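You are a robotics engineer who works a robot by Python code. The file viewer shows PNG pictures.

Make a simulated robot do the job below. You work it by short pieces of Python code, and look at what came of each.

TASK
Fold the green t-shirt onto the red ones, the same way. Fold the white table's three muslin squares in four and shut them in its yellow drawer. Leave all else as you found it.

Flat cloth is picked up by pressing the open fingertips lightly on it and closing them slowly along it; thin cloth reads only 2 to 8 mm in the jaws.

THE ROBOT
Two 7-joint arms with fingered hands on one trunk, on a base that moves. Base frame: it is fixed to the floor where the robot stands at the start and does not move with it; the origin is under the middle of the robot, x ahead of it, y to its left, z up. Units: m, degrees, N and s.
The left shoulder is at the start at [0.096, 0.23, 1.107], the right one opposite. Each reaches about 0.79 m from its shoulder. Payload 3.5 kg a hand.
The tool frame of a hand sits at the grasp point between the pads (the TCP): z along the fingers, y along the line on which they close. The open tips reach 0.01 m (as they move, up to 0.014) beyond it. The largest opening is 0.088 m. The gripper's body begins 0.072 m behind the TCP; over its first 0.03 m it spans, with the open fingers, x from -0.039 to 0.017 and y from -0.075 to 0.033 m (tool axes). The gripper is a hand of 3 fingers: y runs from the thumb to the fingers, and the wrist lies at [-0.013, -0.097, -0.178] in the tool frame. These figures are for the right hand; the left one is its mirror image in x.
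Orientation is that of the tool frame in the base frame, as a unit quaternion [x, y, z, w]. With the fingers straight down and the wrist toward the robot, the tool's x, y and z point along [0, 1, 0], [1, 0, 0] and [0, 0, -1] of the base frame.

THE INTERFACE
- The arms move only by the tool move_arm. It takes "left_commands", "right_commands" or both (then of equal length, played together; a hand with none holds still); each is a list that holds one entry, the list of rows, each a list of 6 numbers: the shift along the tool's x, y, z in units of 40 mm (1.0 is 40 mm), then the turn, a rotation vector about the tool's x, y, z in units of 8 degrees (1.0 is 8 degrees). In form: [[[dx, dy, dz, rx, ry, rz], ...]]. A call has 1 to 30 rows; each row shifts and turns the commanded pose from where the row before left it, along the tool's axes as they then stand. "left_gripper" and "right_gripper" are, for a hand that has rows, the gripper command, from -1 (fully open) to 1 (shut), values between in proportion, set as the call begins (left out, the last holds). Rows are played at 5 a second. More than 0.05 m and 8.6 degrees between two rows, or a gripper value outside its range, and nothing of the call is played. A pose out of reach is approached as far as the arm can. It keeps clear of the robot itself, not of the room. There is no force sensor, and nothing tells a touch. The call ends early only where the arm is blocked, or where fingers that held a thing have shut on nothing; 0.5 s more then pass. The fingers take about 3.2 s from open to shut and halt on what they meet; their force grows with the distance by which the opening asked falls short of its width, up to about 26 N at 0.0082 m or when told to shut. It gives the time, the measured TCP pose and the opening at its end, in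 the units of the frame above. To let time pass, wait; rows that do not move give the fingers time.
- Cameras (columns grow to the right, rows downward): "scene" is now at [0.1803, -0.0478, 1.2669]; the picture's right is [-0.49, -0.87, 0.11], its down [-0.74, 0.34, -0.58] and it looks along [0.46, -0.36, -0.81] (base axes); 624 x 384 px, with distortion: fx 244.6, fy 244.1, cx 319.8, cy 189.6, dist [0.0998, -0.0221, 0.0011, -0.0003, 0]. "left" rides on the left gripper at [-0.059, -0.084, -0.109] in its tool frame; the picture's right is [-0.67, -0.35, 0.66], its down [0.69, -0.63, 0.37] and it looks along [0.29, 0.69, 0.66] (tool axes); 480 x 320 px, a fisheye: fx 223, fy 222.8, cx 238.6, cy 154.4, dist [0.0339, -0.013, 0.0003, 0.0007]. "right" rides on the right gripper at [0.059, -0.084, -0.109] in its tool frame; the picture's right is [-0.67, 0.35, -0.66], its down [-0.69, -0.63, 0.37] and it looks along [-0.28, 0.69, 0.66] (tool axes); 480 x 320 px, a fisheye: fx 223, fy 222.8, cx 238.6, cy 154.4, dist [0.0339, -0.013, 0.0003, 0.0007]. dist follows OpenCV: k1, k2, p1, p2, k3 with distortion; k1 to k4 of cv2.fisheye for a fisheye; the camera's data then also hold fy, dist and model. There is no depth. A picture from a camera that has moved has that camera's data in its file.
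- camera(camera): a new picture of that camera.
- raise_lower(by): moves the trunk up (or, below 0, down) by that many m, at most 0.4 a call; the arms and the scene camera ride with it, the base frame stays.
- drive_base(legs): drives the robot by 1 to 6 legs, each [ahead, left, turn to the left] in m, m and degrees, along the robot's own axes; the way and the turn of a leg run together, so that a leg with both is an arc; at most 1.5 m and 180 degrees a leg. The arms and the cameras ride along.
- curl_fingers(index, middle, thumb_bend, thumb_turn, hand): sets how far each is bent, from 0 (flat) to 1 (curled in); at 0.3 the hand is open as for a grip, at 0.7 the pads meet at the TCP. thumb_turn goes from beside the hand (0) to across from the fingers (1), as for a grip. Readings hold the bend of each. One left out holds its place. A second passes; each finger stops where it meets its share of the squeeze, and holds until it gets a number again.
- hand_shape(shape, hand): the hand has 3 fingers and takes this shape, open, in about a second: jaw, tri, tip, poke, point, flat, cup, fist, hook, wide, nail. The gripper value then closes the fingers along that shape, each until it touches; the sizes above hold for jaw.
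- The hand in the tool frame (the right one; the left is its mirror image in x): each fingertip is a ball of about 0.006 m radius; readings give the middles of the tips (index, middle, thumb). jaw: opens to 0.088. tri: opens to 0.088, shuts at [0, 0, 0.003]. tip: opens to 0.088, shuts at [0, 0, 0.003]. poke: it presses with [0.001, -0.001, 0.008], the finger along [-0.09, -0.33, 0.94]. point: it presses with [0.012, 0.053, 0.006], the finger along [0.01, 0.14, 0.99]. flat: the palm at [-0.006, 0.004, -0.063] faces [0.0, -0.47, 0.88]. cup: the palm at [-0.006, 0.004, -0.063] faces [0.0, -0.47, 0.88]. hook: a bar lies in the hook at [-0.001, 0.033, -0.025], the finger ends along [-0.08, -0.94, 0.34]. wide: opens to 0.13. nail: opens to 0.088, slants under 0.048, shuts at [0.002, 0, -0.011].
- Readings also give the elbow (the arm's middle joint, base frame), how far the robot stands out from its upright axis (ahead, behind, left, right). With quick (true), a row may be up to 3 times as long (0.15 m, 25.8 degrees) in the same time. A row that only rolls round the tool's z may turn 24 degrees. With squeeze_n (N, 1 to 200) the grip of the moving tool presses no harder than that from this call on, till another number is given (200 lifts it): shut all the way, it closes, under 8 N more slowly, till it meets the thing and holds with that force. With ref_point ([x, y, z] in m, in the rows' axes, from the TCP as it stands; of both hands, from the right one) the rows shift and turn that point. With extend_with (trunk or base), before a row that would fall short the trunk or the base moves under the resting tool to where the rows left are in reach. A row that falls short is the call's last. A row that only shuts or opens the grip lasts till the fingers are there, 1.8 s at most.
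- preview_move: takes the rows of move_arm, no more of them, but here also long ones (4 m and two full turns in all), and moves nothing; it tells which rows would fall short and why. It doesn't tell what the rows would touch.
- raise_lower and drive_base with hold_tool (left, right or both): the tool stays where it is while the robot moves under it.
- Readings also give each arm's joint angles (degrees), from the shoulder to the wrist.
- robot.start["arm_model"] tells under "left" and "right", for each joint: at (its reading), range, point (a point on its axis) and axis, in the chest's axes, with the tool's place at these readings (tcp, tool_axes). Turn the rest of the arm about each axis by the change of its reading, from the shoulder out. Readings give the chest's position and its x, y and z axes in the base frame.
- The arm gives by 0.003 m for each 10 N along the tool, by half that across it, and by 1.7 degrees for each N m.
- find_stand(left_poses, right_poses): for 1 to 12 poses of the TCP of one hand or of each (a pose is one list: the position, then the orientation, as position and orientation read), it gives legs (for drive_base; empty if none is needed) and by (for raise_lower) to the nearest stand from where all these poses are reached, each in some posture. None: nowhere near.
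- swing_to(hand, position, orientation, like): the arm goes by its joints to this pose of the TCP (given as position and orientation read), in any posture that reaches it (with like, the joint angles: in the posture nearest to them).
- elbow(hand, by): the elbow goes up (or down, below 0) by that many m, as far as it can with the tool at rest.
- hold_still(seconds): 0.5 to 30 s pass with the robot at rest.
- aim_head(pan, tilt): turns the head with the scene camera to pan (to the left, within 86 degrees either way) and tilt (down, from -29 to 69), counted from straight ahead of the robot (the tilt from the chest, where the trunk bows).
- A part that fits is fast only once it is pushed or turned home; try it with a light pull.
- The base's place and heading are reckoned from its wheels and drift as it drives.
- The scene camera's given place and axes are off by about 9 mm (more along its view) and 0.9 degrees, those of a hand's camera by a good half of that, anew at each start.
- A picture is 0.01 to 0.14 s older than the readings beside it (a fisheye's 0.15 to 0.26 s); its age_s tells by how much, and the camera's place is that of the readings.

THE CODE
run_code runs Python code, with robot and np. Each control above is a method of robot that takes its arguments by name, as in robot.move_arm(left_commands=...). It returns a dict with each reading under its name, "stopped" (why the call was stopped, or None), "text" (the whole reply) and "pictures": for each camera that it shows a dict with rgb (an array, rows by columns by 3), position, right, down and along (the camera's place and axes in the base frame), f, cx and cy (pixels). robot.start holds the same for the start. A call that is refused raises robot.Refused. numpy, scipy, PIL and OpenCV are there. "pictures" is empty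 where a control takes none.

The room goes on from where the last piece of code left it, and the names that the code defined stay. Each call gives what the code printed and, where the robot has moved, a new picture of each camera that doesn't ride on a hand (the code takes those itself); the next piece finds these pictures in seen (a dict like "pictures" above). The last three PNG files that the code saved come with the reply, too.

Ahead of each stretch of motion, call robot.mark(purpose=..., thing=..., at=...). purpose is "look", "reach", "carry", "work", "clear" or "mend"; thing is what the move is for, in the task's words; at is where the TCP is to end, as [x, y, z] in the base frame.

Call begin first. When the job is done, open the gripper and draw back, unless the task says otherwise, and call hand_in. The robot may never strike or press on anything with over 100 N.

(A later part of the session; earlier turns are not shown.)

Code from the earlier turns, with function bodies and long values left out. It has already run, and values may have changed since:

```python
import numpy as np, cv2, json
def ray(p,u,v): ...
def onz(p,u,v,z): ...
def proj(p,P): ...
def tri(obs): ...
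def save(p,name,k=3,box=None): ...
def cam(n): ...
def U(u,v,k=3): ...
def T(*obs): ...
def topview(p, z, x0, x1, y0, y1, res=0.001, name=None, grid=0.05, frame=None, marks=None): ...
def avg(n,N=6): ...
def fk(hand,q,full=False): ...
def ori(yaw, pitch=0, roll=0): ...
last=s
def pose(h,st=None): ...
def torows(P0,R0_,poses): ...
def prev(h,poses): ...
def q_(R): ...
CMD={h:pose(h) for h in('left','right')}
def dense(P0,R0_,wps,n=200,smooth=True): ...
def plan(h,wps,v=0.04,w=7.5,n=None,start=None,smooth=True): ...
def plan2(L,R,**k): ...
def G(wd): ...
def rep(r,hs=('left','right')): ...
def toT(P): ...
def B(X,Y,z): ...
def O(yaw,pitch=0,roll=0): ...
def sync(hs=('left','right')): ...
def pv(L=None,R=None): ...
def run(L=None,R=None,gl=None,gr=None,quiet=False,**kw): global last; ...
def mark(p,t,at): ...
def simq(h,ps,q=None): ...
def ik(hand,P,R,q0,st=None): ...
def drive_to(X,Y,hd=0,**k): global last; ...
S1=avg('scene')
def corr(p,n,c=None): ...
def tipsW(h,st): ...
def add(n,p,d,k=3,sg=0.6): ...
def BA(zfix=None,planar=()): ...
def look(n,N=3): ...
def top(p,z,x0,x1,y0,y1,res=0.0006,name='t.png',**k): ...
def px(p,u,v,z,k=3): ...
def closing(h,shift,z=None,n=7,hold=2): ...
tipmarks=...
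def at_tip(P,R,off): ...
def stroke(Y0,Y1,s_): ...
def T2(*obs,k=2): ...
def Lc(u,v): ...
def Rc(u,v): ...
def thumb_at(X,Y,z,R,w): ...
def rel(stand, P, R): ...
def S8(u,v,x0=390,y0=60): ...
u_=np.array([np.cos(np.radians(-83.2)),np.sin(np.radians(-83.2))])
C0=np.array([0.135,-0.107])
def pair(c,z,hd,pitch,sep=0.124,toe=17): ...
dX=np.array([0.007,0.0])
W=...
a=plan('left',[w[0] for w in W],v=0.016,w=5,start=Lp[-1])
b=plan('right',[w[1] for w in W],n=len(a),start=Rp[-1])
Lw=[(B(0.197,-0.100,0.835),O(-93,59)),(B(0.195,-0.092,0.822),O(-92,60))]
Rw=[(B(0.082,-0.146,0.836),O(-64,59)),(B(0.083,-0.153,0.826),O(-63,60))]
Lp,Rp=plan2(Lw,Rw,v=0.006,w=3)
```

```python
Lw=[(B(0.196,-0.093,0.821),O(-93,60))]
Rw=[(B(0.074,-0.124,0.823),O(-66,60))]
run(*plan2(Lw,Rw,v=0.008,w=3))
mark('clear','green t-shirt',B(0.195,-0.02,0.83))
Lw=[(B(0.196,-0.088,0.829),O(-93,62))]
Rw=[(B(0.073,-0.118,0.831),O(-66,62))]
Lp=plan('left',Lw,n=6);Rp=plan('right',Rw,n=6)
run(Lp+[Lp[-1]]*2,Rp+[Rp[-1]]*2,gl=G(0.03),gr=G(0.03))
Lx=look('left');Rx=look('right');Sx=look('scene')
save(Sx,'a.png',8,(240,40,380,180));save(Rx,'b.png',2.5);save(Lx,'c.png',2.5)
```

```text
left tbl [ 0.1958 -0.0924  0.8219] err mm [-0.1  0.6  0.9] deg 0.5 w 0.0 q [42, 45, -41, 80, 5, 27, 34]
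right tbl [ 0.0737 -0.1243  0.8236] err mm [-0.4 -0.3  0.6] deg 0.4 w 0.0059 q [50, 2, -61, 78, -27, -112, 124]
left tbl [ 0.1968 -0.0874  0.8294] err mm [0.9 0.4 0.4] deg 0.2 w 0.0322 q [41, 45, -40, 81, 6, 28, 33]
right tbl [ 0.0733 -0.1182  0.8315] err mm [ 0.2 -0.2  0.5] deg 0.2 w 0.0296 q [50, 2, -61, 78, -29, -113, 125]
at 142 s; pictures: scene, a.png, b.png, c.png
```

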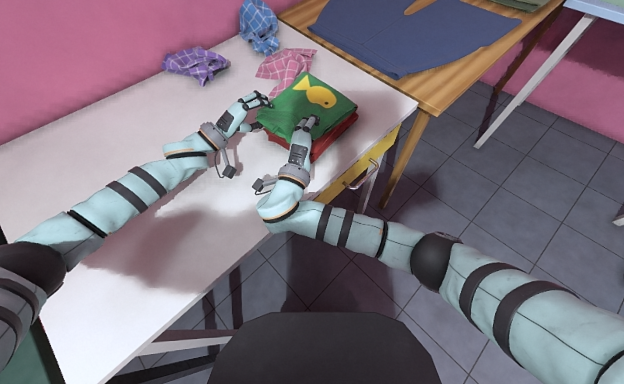

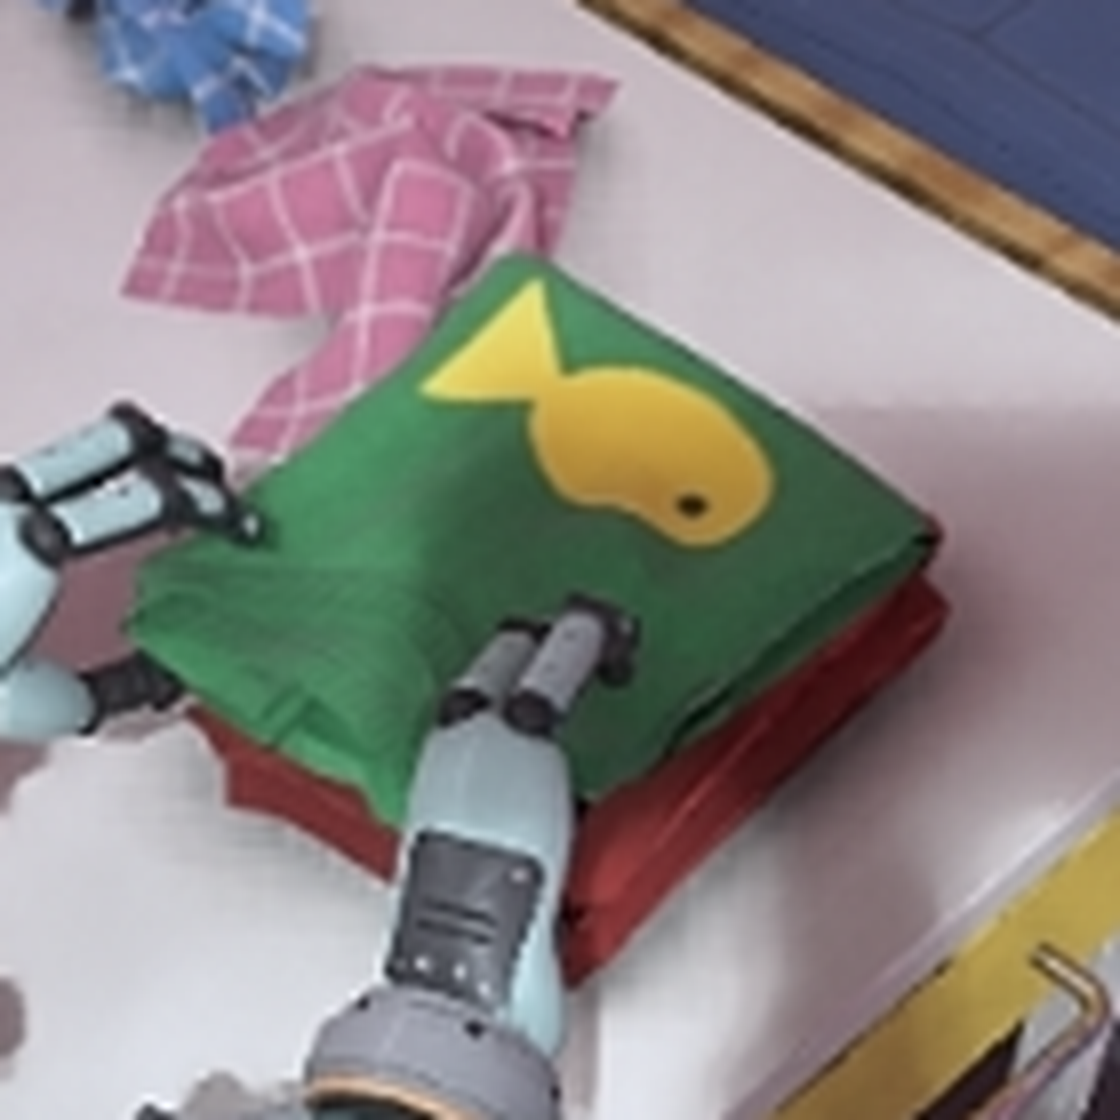

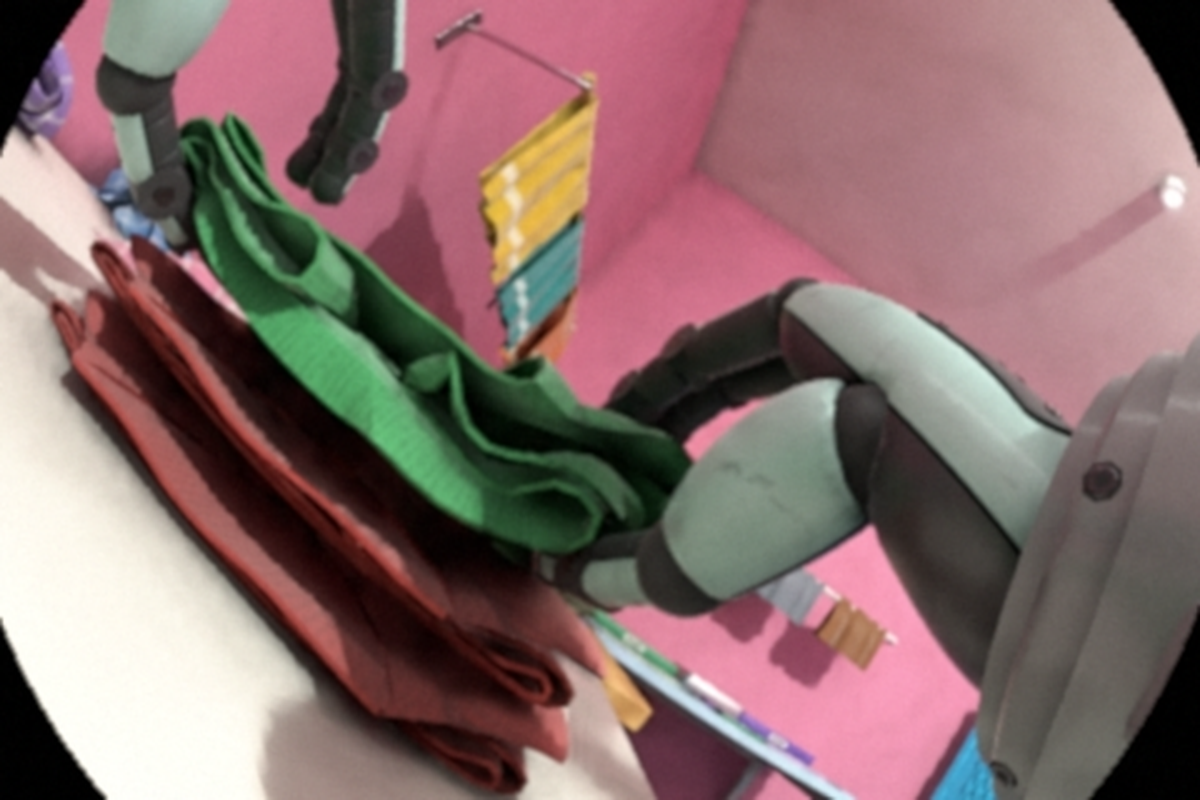

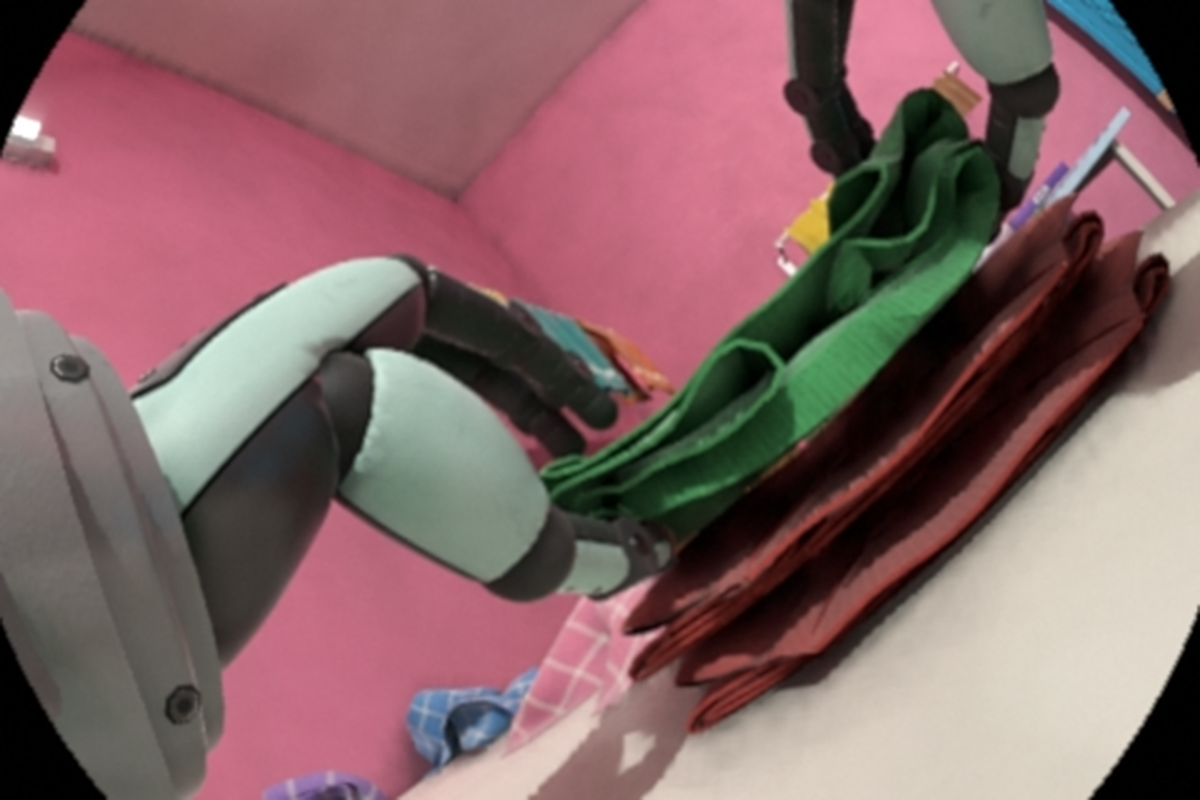

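```python
Lw=[(B(0.198,-0.05,0.828),O(-93,62)),(B(0.20,-0.02,0.832),O(-90,58)),(B(0.235,0.0,0.875),O(-72,25))]
Rw=[(B(0.055,-0.075,0.829),O(-66,62)),(B(0.04,-0.035,0.832),O(-64,58)),(B(-0.01,-0.02,0.875),O(-45,35))]
Lp,Rp=plan2(Lw,Rw,v=0.016,w=6)
if pv(Lp,Rp):
    run(Lp,Rp)
    Lx=look('left');Rx=look('right');Sx=look('scene',5)
    save(Sx,'a.png',6,(150,0,390,180));save(Rx,'b.png',2.5);save(Lx,'c.png',3)
```

```text
every row is in reach
left tbl [ 2.349e-01 -2.000e-04  8.751e-01] err mm [-0.1 -0.2  0.1] deg 0.4 w 0.0311 q [55, 75, -50, 112, 46, -34, 57]
right tbl [-0.0105 -0.0201  0.8757] err mm [-0.5  0.   0.7] deg 0.3 w 0.0292 q [40, 7, -59, 124, 2, -122, 96]
at 145 s; pictures: scene, a.png, b.png, c.png
```

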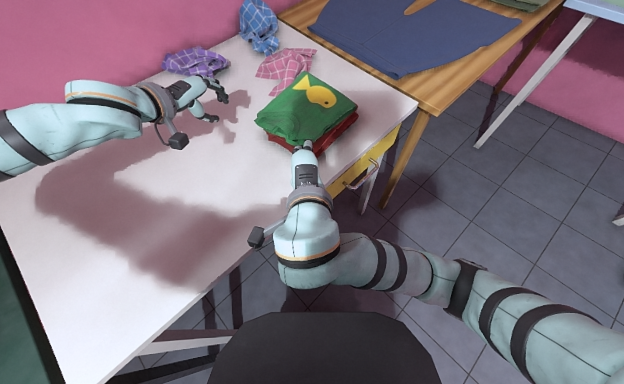

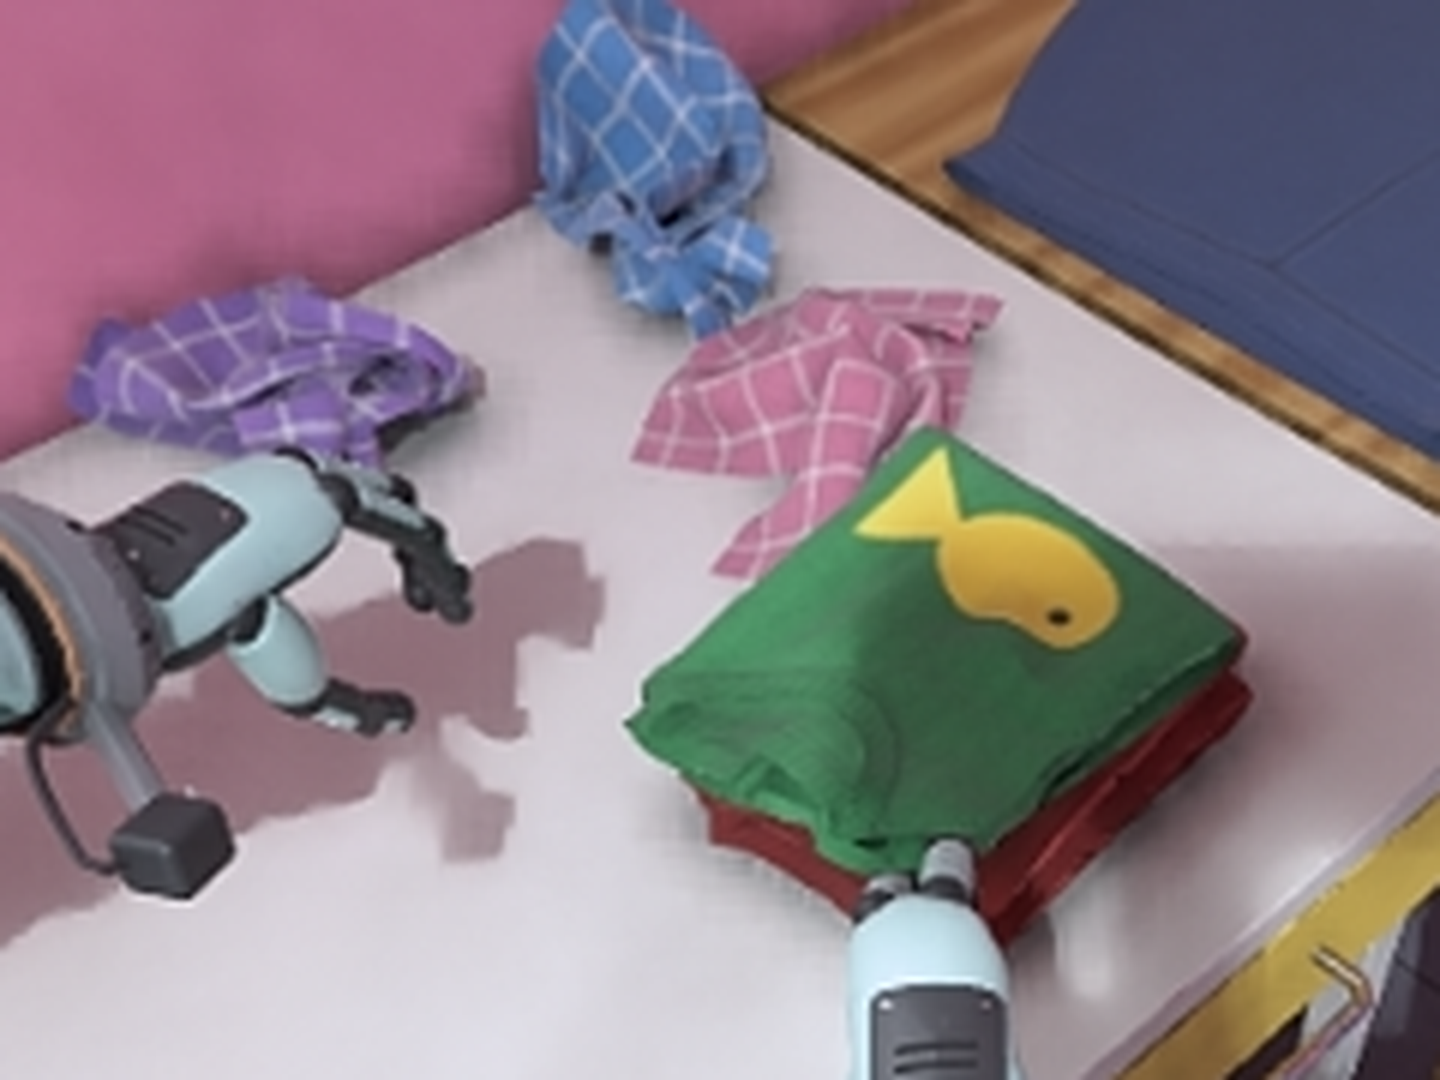

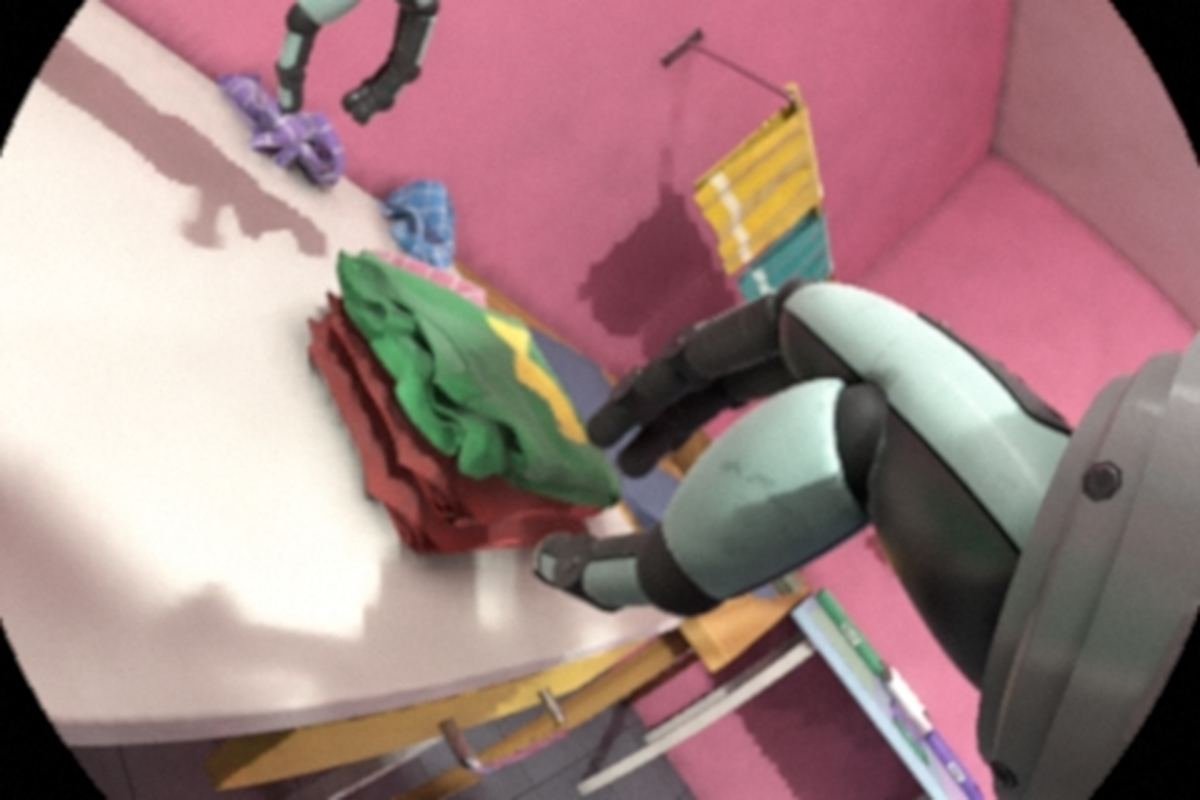

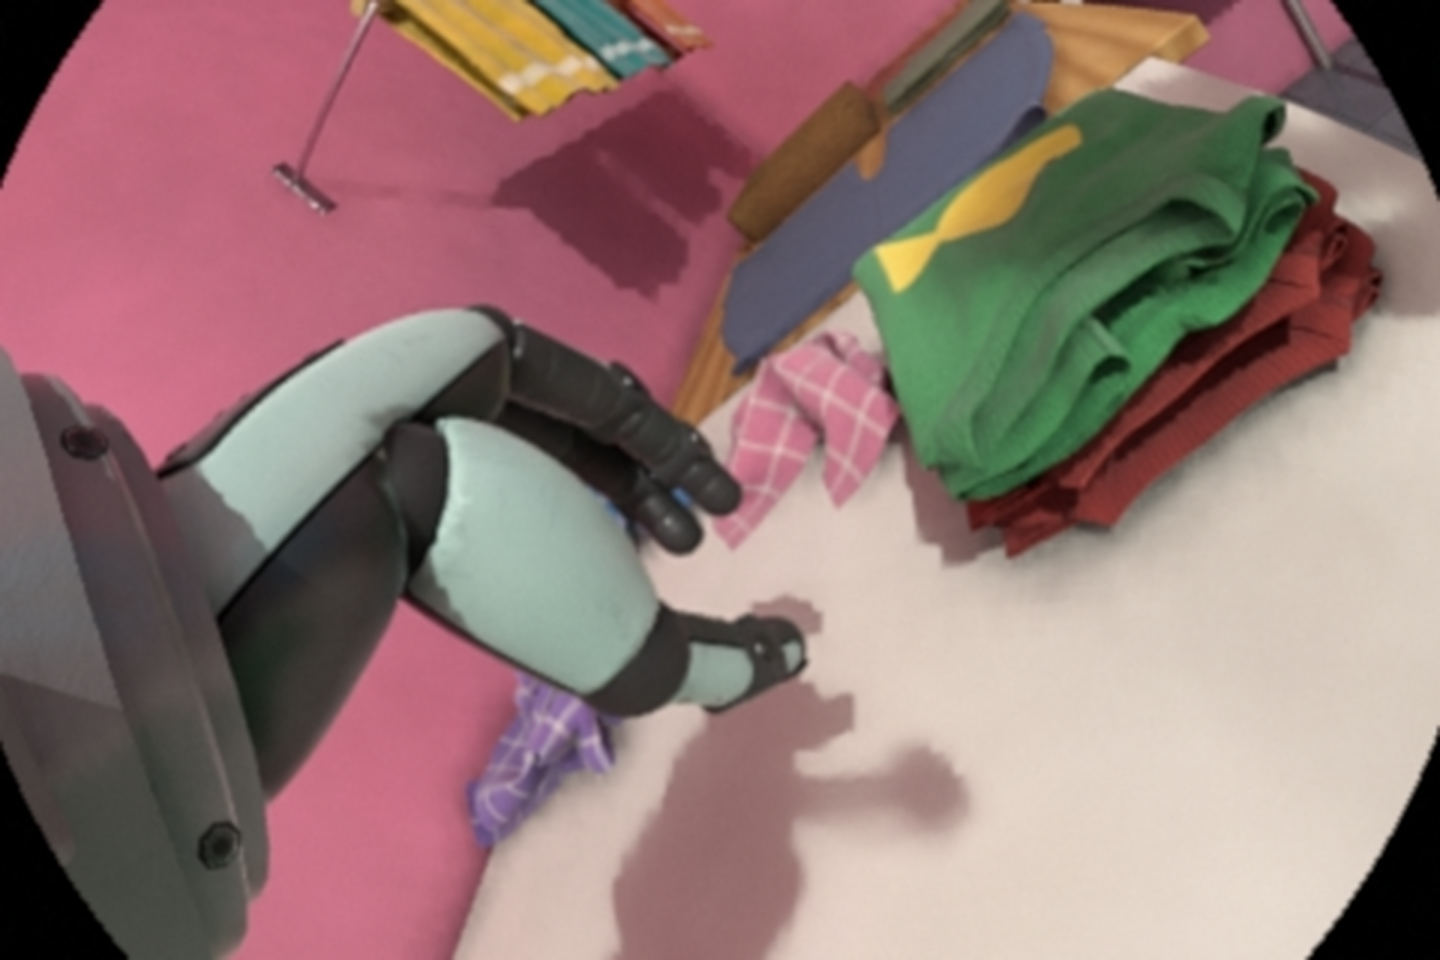

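```python
top(Sx,0.822,-0.02,0.32,-0.35,0.02,res=0.0005,name='a.png',grid=0.02,marks=[(0.22,-0.087),(0.242,-0.275),(0.07,-0.292),(0.047,-0.10)])
def S6(u,v,x0=150,y0=0): return ((x0+u/6)*3,(y0+v/6)*3)
print('green far fold',T2((Sx,*S6(925,427)),(Lx,855,262),k=3))
print('green near fold',T2((Sx,*S6(1235,635)),(Lx,1112,88),(Rx,620*1.2,497*1.2),k=3))
print('green far hem',T2((Sx,*S6(625,722)),(Lx,958,497),(Rx,338*1.2,255*1.2),k=3))
print('green near shoulder',T2((Lx,1283,103),(Rx,505*1.2,465*1.2),k=3))
print('green near hem',T2((Lx,1315,197),(Rx,462*1.2,470*1.2),k=3))
print('eye/fish tail',T2((Sx,*S6(857,532)),(Lx,897,291),k=3))
print('pink c1',T2((Sx,*S6(632,460)),(Lx,733,549),k=3),px(Lx,733,549,0.762))
print('pink c2',T2((Sx,*S6(712,575)),(Lx,838,508),k=3),px(Lx,838,508,0.762))
top(Sx,0.765,0.15,0.65,-0.5,0.0,res=0.0005,name='b.png',grid=0.05);
top(corr(S1,'scene'),0.765,0.15,0.65,-0.5,0.0,res=0.0005,name='c.png',grid=0.05);
```

```text
green far fold (array([ 0.2281, -0.2456,  0.84  ]), array([0.0005, 0.0005]))
green near fold (array([ 0.0609, -0.2591,  0.8198]), array([0.0011, 0.001 , 0.0019]))
green far hem (array([ 0.2093, -0.0558,  0.8162]), array([0.0013, 0.0014, 0.0018]))
green near shoulder (array([ 0.0525, -0.0925,  0.8319]), array([0.0057, 0.0057]))
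green near hem (array([ 0.0618, -0.083 ,  0.8109]), array([0.0008, 0.0008]))
eye/fish tail (array([ 0.2086, -0.1853,  0.8335]), array([0.0008, 0.0008]))
pink c1 (array([ 0.3949, -0.1945,  0.7662]), array([0.0008, 0.0008])) [ 0.4025 -0.2026  0.762 ]
pink c2 (array([ 0.3068, -0.1701,  0.7644]), array([0.0015, 0.0015])) [ 0.311  -0.1756  0.762 ]
at 145 s; pictures: a.png, b.png, c.png
```

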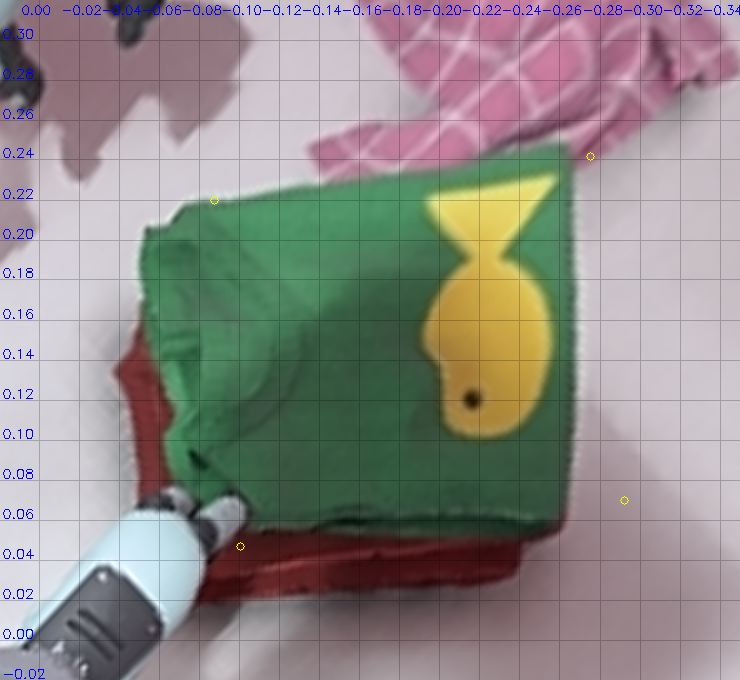

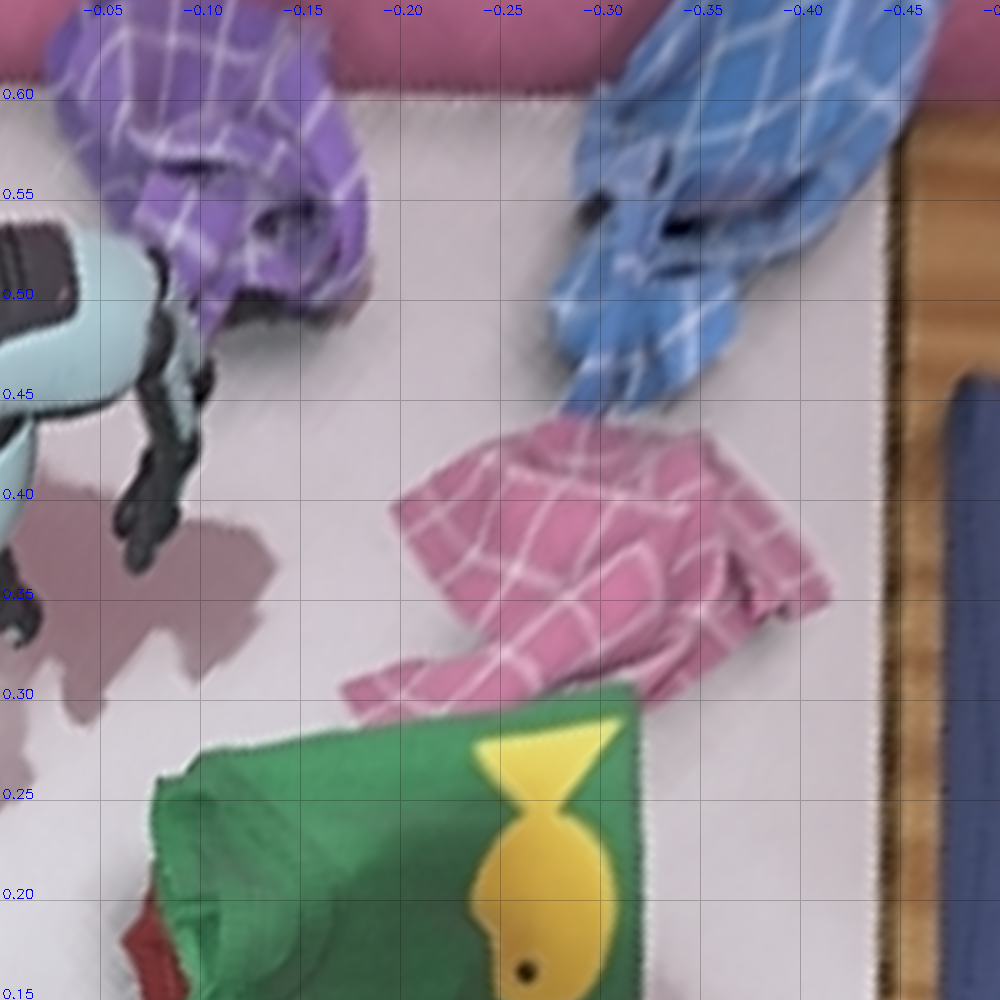

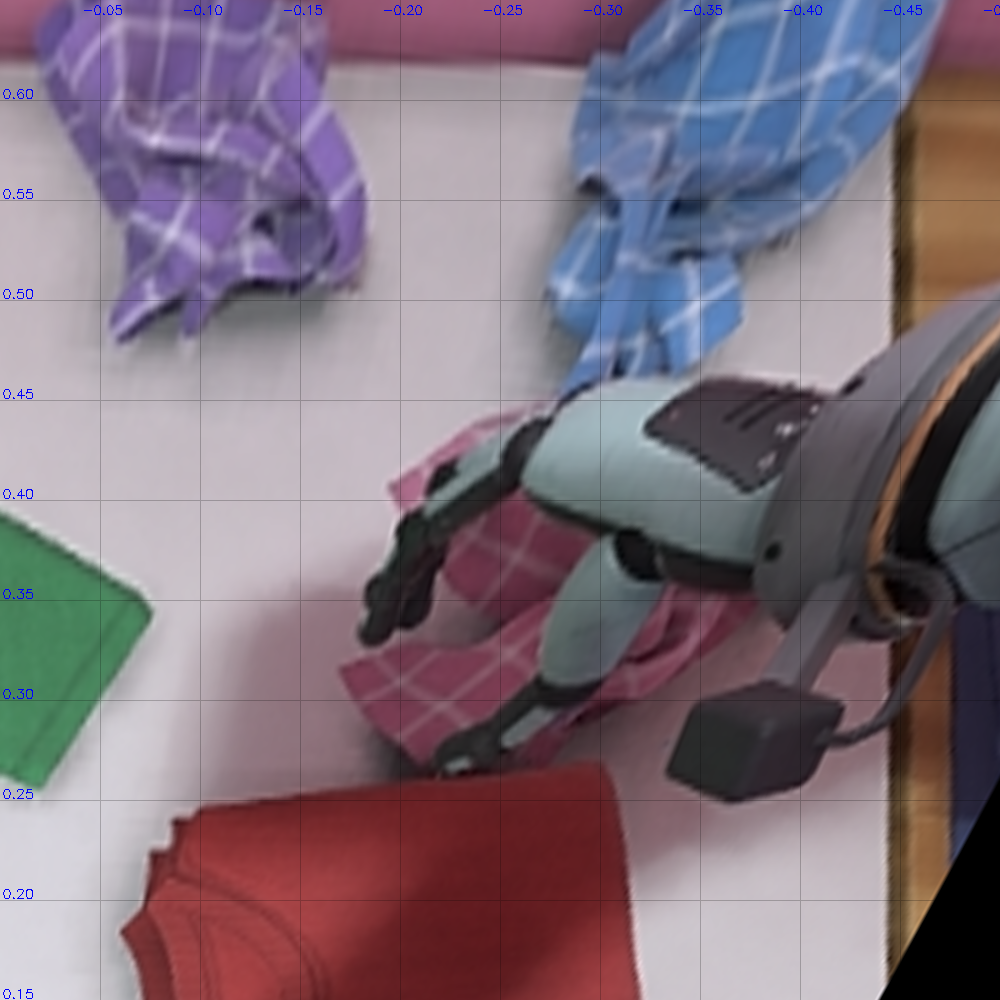

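```python
print(toT(last['right_elbow']),toT(last['left_elbow']))
stand=(-0.255,0.07,0)
for yaw in(-45,-65,-80):
    print(yaw);pv(None,[rel(stand,B(0.25,-0.05,0.93),O(-10,10)),rel(stand,B(0.37,-0.2,0.88),O(yaw)),rel(stand,B(0.395,-0.222,0.77),O(yaw))])
print('purple');pv(None,[rel(stand,B(0.25,-0.05,0.93),O(-10,10)),rel(stand,B(0.49,-0.08,0.78),O(0,10))])
print('blue');pv(None,[rel(stand,B(0.25,-0.05,0.93),O(-10,10)),rel(stand,B(0.48,-0.31,0.79),O(-15,10))])
```

```text
[-0.34027636 -0.05371216  0.817     ] [0.18567294 0.44566979 1.037     ]
-45
every row is in reach
-65
every row is in reach
-80
every row is in reach
purple
every row is in reach
blue
every row is in reach
at 145 s; pictures: scene
```

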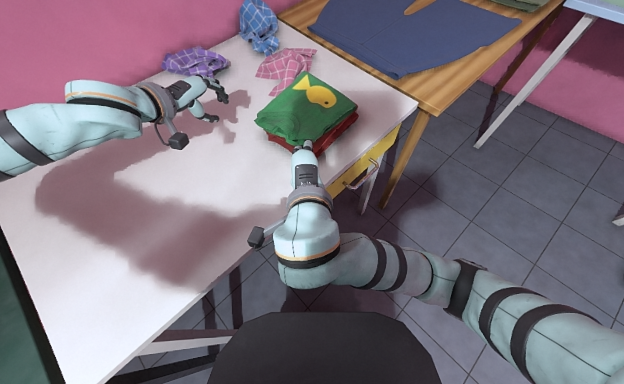

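```python
def Rb(x,y,z):
    X,Y,h=last['robot x, y, heading'];a=np.radians(h)
    return np.array([X+np.cos(a)*x-np.sin(a)*y,Y+np.sin(a)*x+np.cos(a)*y,z])
def Ob(yaw,pitch=0,roll=0): return ori(yaw+last['robot x, y, heading'][2],pitch,roll)
def clear(r=None):
    r=r or last
    cp=np.array(r['chest position']);cR=np.array(r['chest axes']).T
    for h in('left','right'):
        pts=fk(h,r[h+'_joint angles'],True)[2]
        print(h,'elbow',toT(cp+cR@pts[3]).round(3),'wrist',toT(cp+cR@pts[5]).round(3))
Rp=plan('right',[(Rb(0.50,-0.14,0.95),Ob(-10,0))],v=0.035)
Lp=plan('left',[(Rb(0.52,0.24,0.91),Ob(-40,10))],n=len(Rp))
mark('reach','pink muslin square',B(0.39,-0.215,0.77))
if pv(Lp,Rp):
    run(Lp,Rp,gr=G(0.024));clear()
    if last['right_elbow'][2]>0.9:
        r=drive_to(-0.255,0.07,0);clear()
        Lx=look('left');Rx=look('right');Sx=look('scene',5)
        save(Sx,'a.png',3);save(Rx,'b.png',3)
```

```text
every row is in reach
left tbl [0.1922 0.0689 0.9102] err mm [0.6 0.1 0.2] deg 0.1 w 0.0311 q [73, 92, -66, 120, 93, -36, 22]
right tbl [-0.0954 -0.1827  0.9505] err mm [-0.9 -0.6  0.5] deg 0.2 w 0.0233 q [74, 52, -42, 126, 103, -140, 134]
left elbow [0.179 0.48  1.128] wrist [0.195 0.199 1.07 ]
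right elbow [-0.389 -0.251  1.031] wrist [-0.161 -0.107  1.131]
leg [ 0.165 -0.158 45.8  ] stand [-0.253  0.069  0.   ] 0.5 None
left elbow [-0.045  0.586  1.128] wrist [0.17  0.404 1.07 ]
right elbow [ 0.092 -0.329  1.031] wrist [ 0.146 -0.065  1.131]
at 150 s; pictures: scene, a.png, b.png
```

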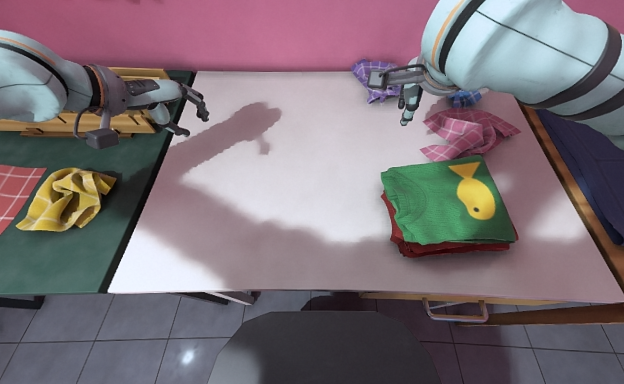

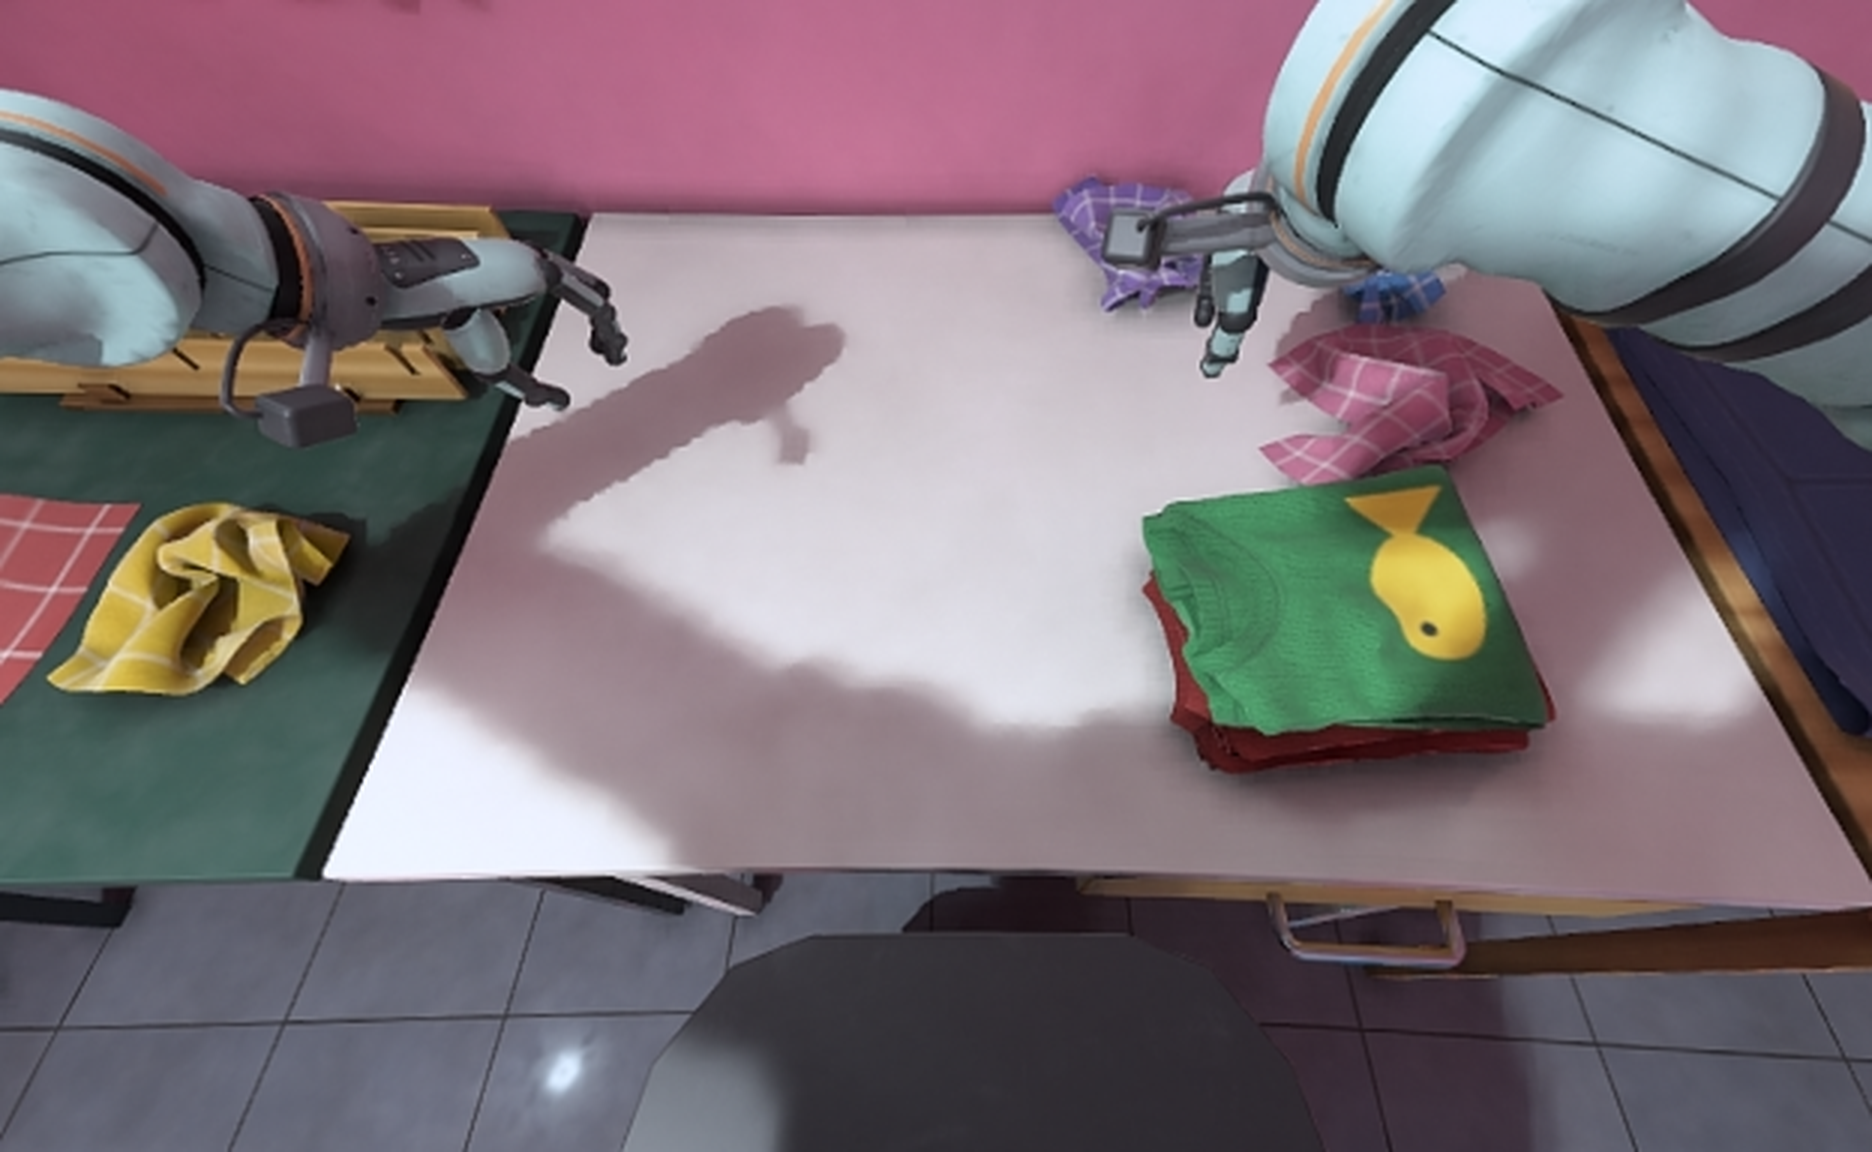

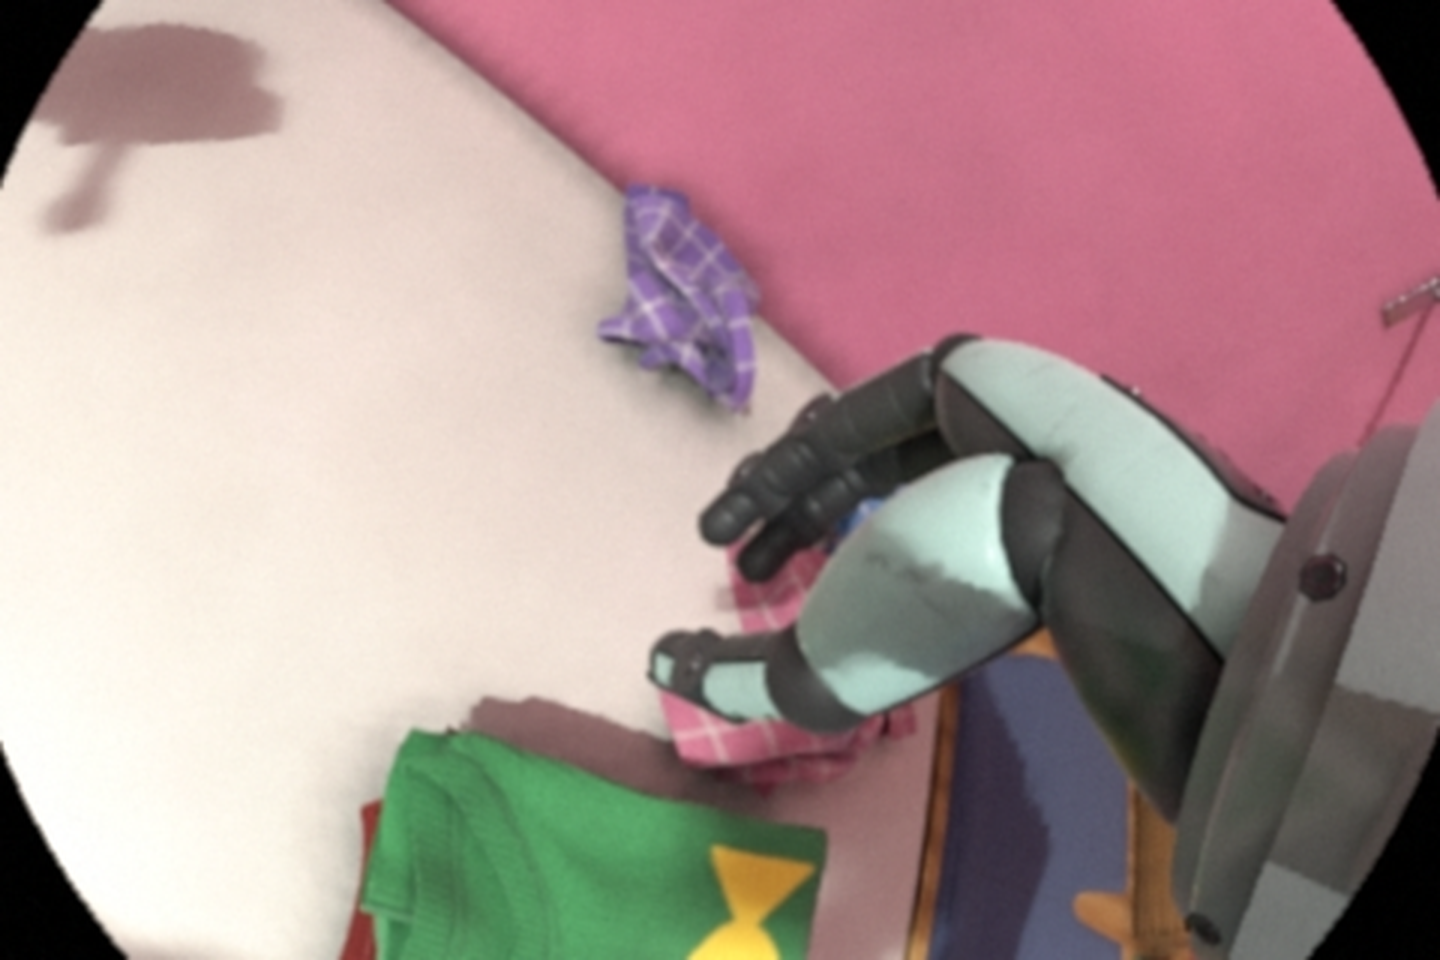

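```python
c1=px(Sx,1269,367,0.763);c2=px(Sx,1259,450,0.763);print(c1,c2)
yaw=-75;d=np.array([np.cos(np.radians(-88)),np.sin(np.radians(-88))]);e=np.array([np.cos(np.radians(yaw)),np.sin(np.radians(yaw))])
g=c1[:2]+0.010*d+0.018*e
Rp=plan('right',[(B(g[0]-0.04,g[1]+0.02,0.88),O(-55)),(B(*g,0.83),O(yaw)),(B(*g,0.80),O(yaw))],v=0.03)
if pv(None,Rp):
    run(None,Rp);clear()
    Rx=look('right');Sx=look('scene')
    top(Rx,0.763,0.28,0.48,-0.34,-0.12,res=0.0003,grid=0.02,name='a.png',marks=tipmarks('right'));save(Rx,'b.png',2.5)
```

```text
[ 0.4052 -0.194   0.763 ] [ 0.3137 -0.1692  0.763 ]
every row is in reach
right tbl [ 0.4107 -0.2215  0.7994] err mm [ 0.5 -0.3 -0.6] deg 0.3 w 0.0233 q [73, 37, -49, 60, 74, -126, 148]
left elbow [-0.043  0.586  1.128] wrist [0.171 0.403 1.07 ]
right elbow [ 0.115 -0.261  0.988] wrist [ 0.372 -0.13   0.98 ]
at 154 s; pictures: scene, a.png, b.png
```

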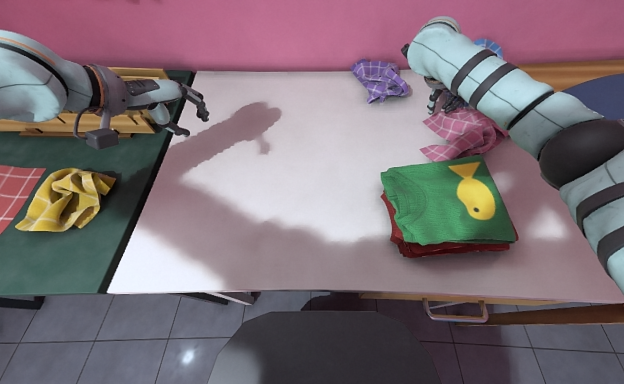

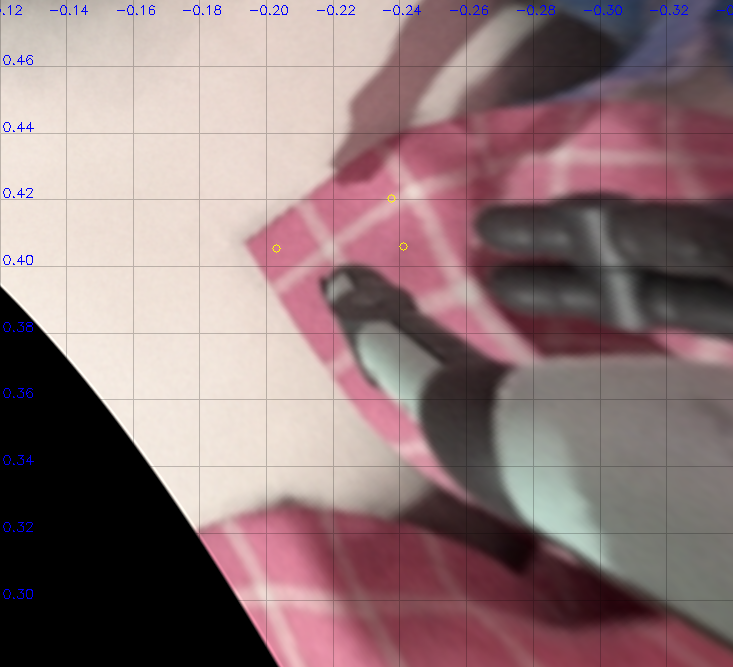

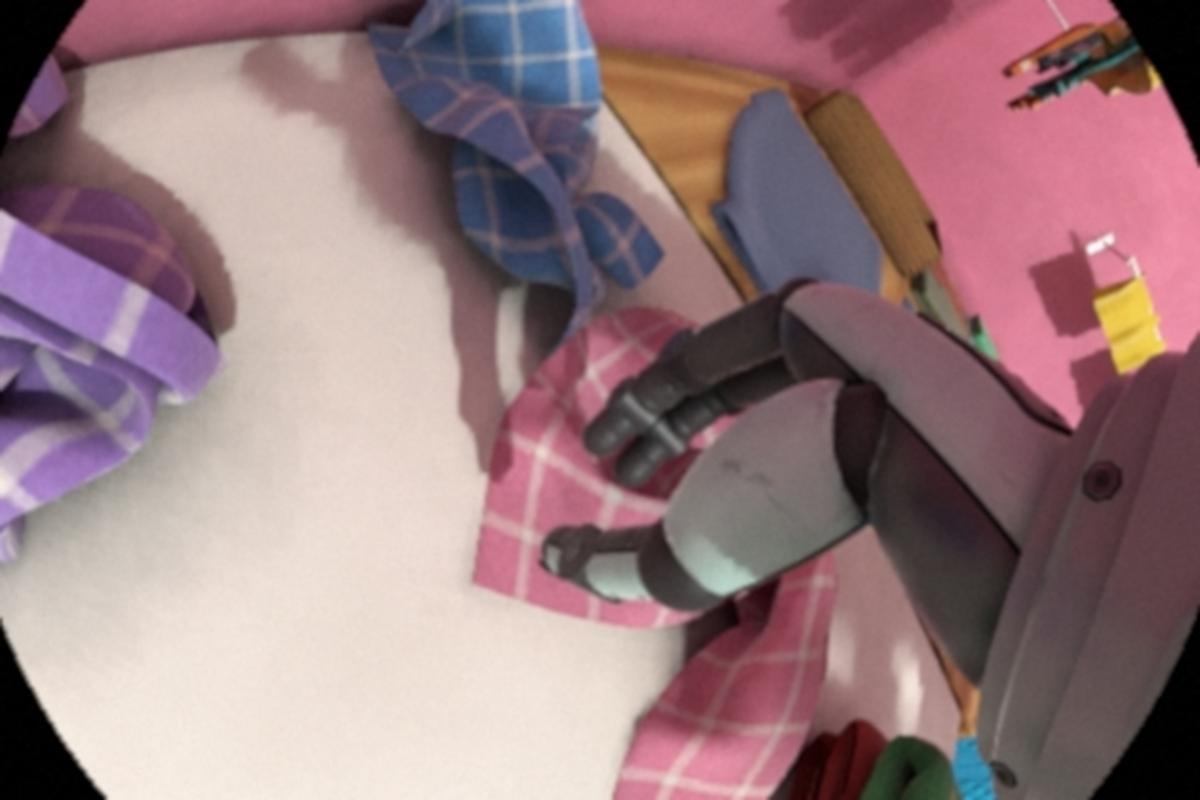

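```python
Rp=plan('right',[(B(g[0]-0.001,g[1],0.78),None)],v=0.012);Rp+=plan('right',[(B(g[0]-0.001,g[1],0.767),None)],v=0.006,start=Rp[-1])
run(None,Rp)
run(None,closing('right',0.008,n=5,hold=2),gr=1)
print(last['right_fingertips'])
mark('carry','pink muslin square',B(0.25,0.1,1.1))
p=toT(CMD['right'][0])
run(None,plan('right',[(B(p[0],p[1],0.80),None),(B(p[0]-0.005,p[1]+0.01,0.85),O(-65))],v=0.02))
save(look('right'),'b.png',2.5)
```

```text
right tbl [ 0.4099 -0.2208  0.7701] err mm [0.9 0.4 3.1] deg 0.4 w 0.0241 q [72, 35, -50, 57, 70, -120, 146]
right tbl [ 0.412  -0.2275  0.7708] err mm [1.1 1.4 3.8] deg 0.4 w 0.0 q [72, 36, -50, 56, 69, -118, 144]
[[0.0056, 0.0024, 0.004], [-0.0075, 0.0018, 0.0033], [-0.002, -0.0062, 0.0028]]
right tbl [ 0.4064 -0.2188  0.85  ] err mm [0.2 0.3 0. ] deg 0.4 w 0.0 q [73, 42, -45, 72, 77, -130, 142]
at 159 s; pictures: scene, b.png
```

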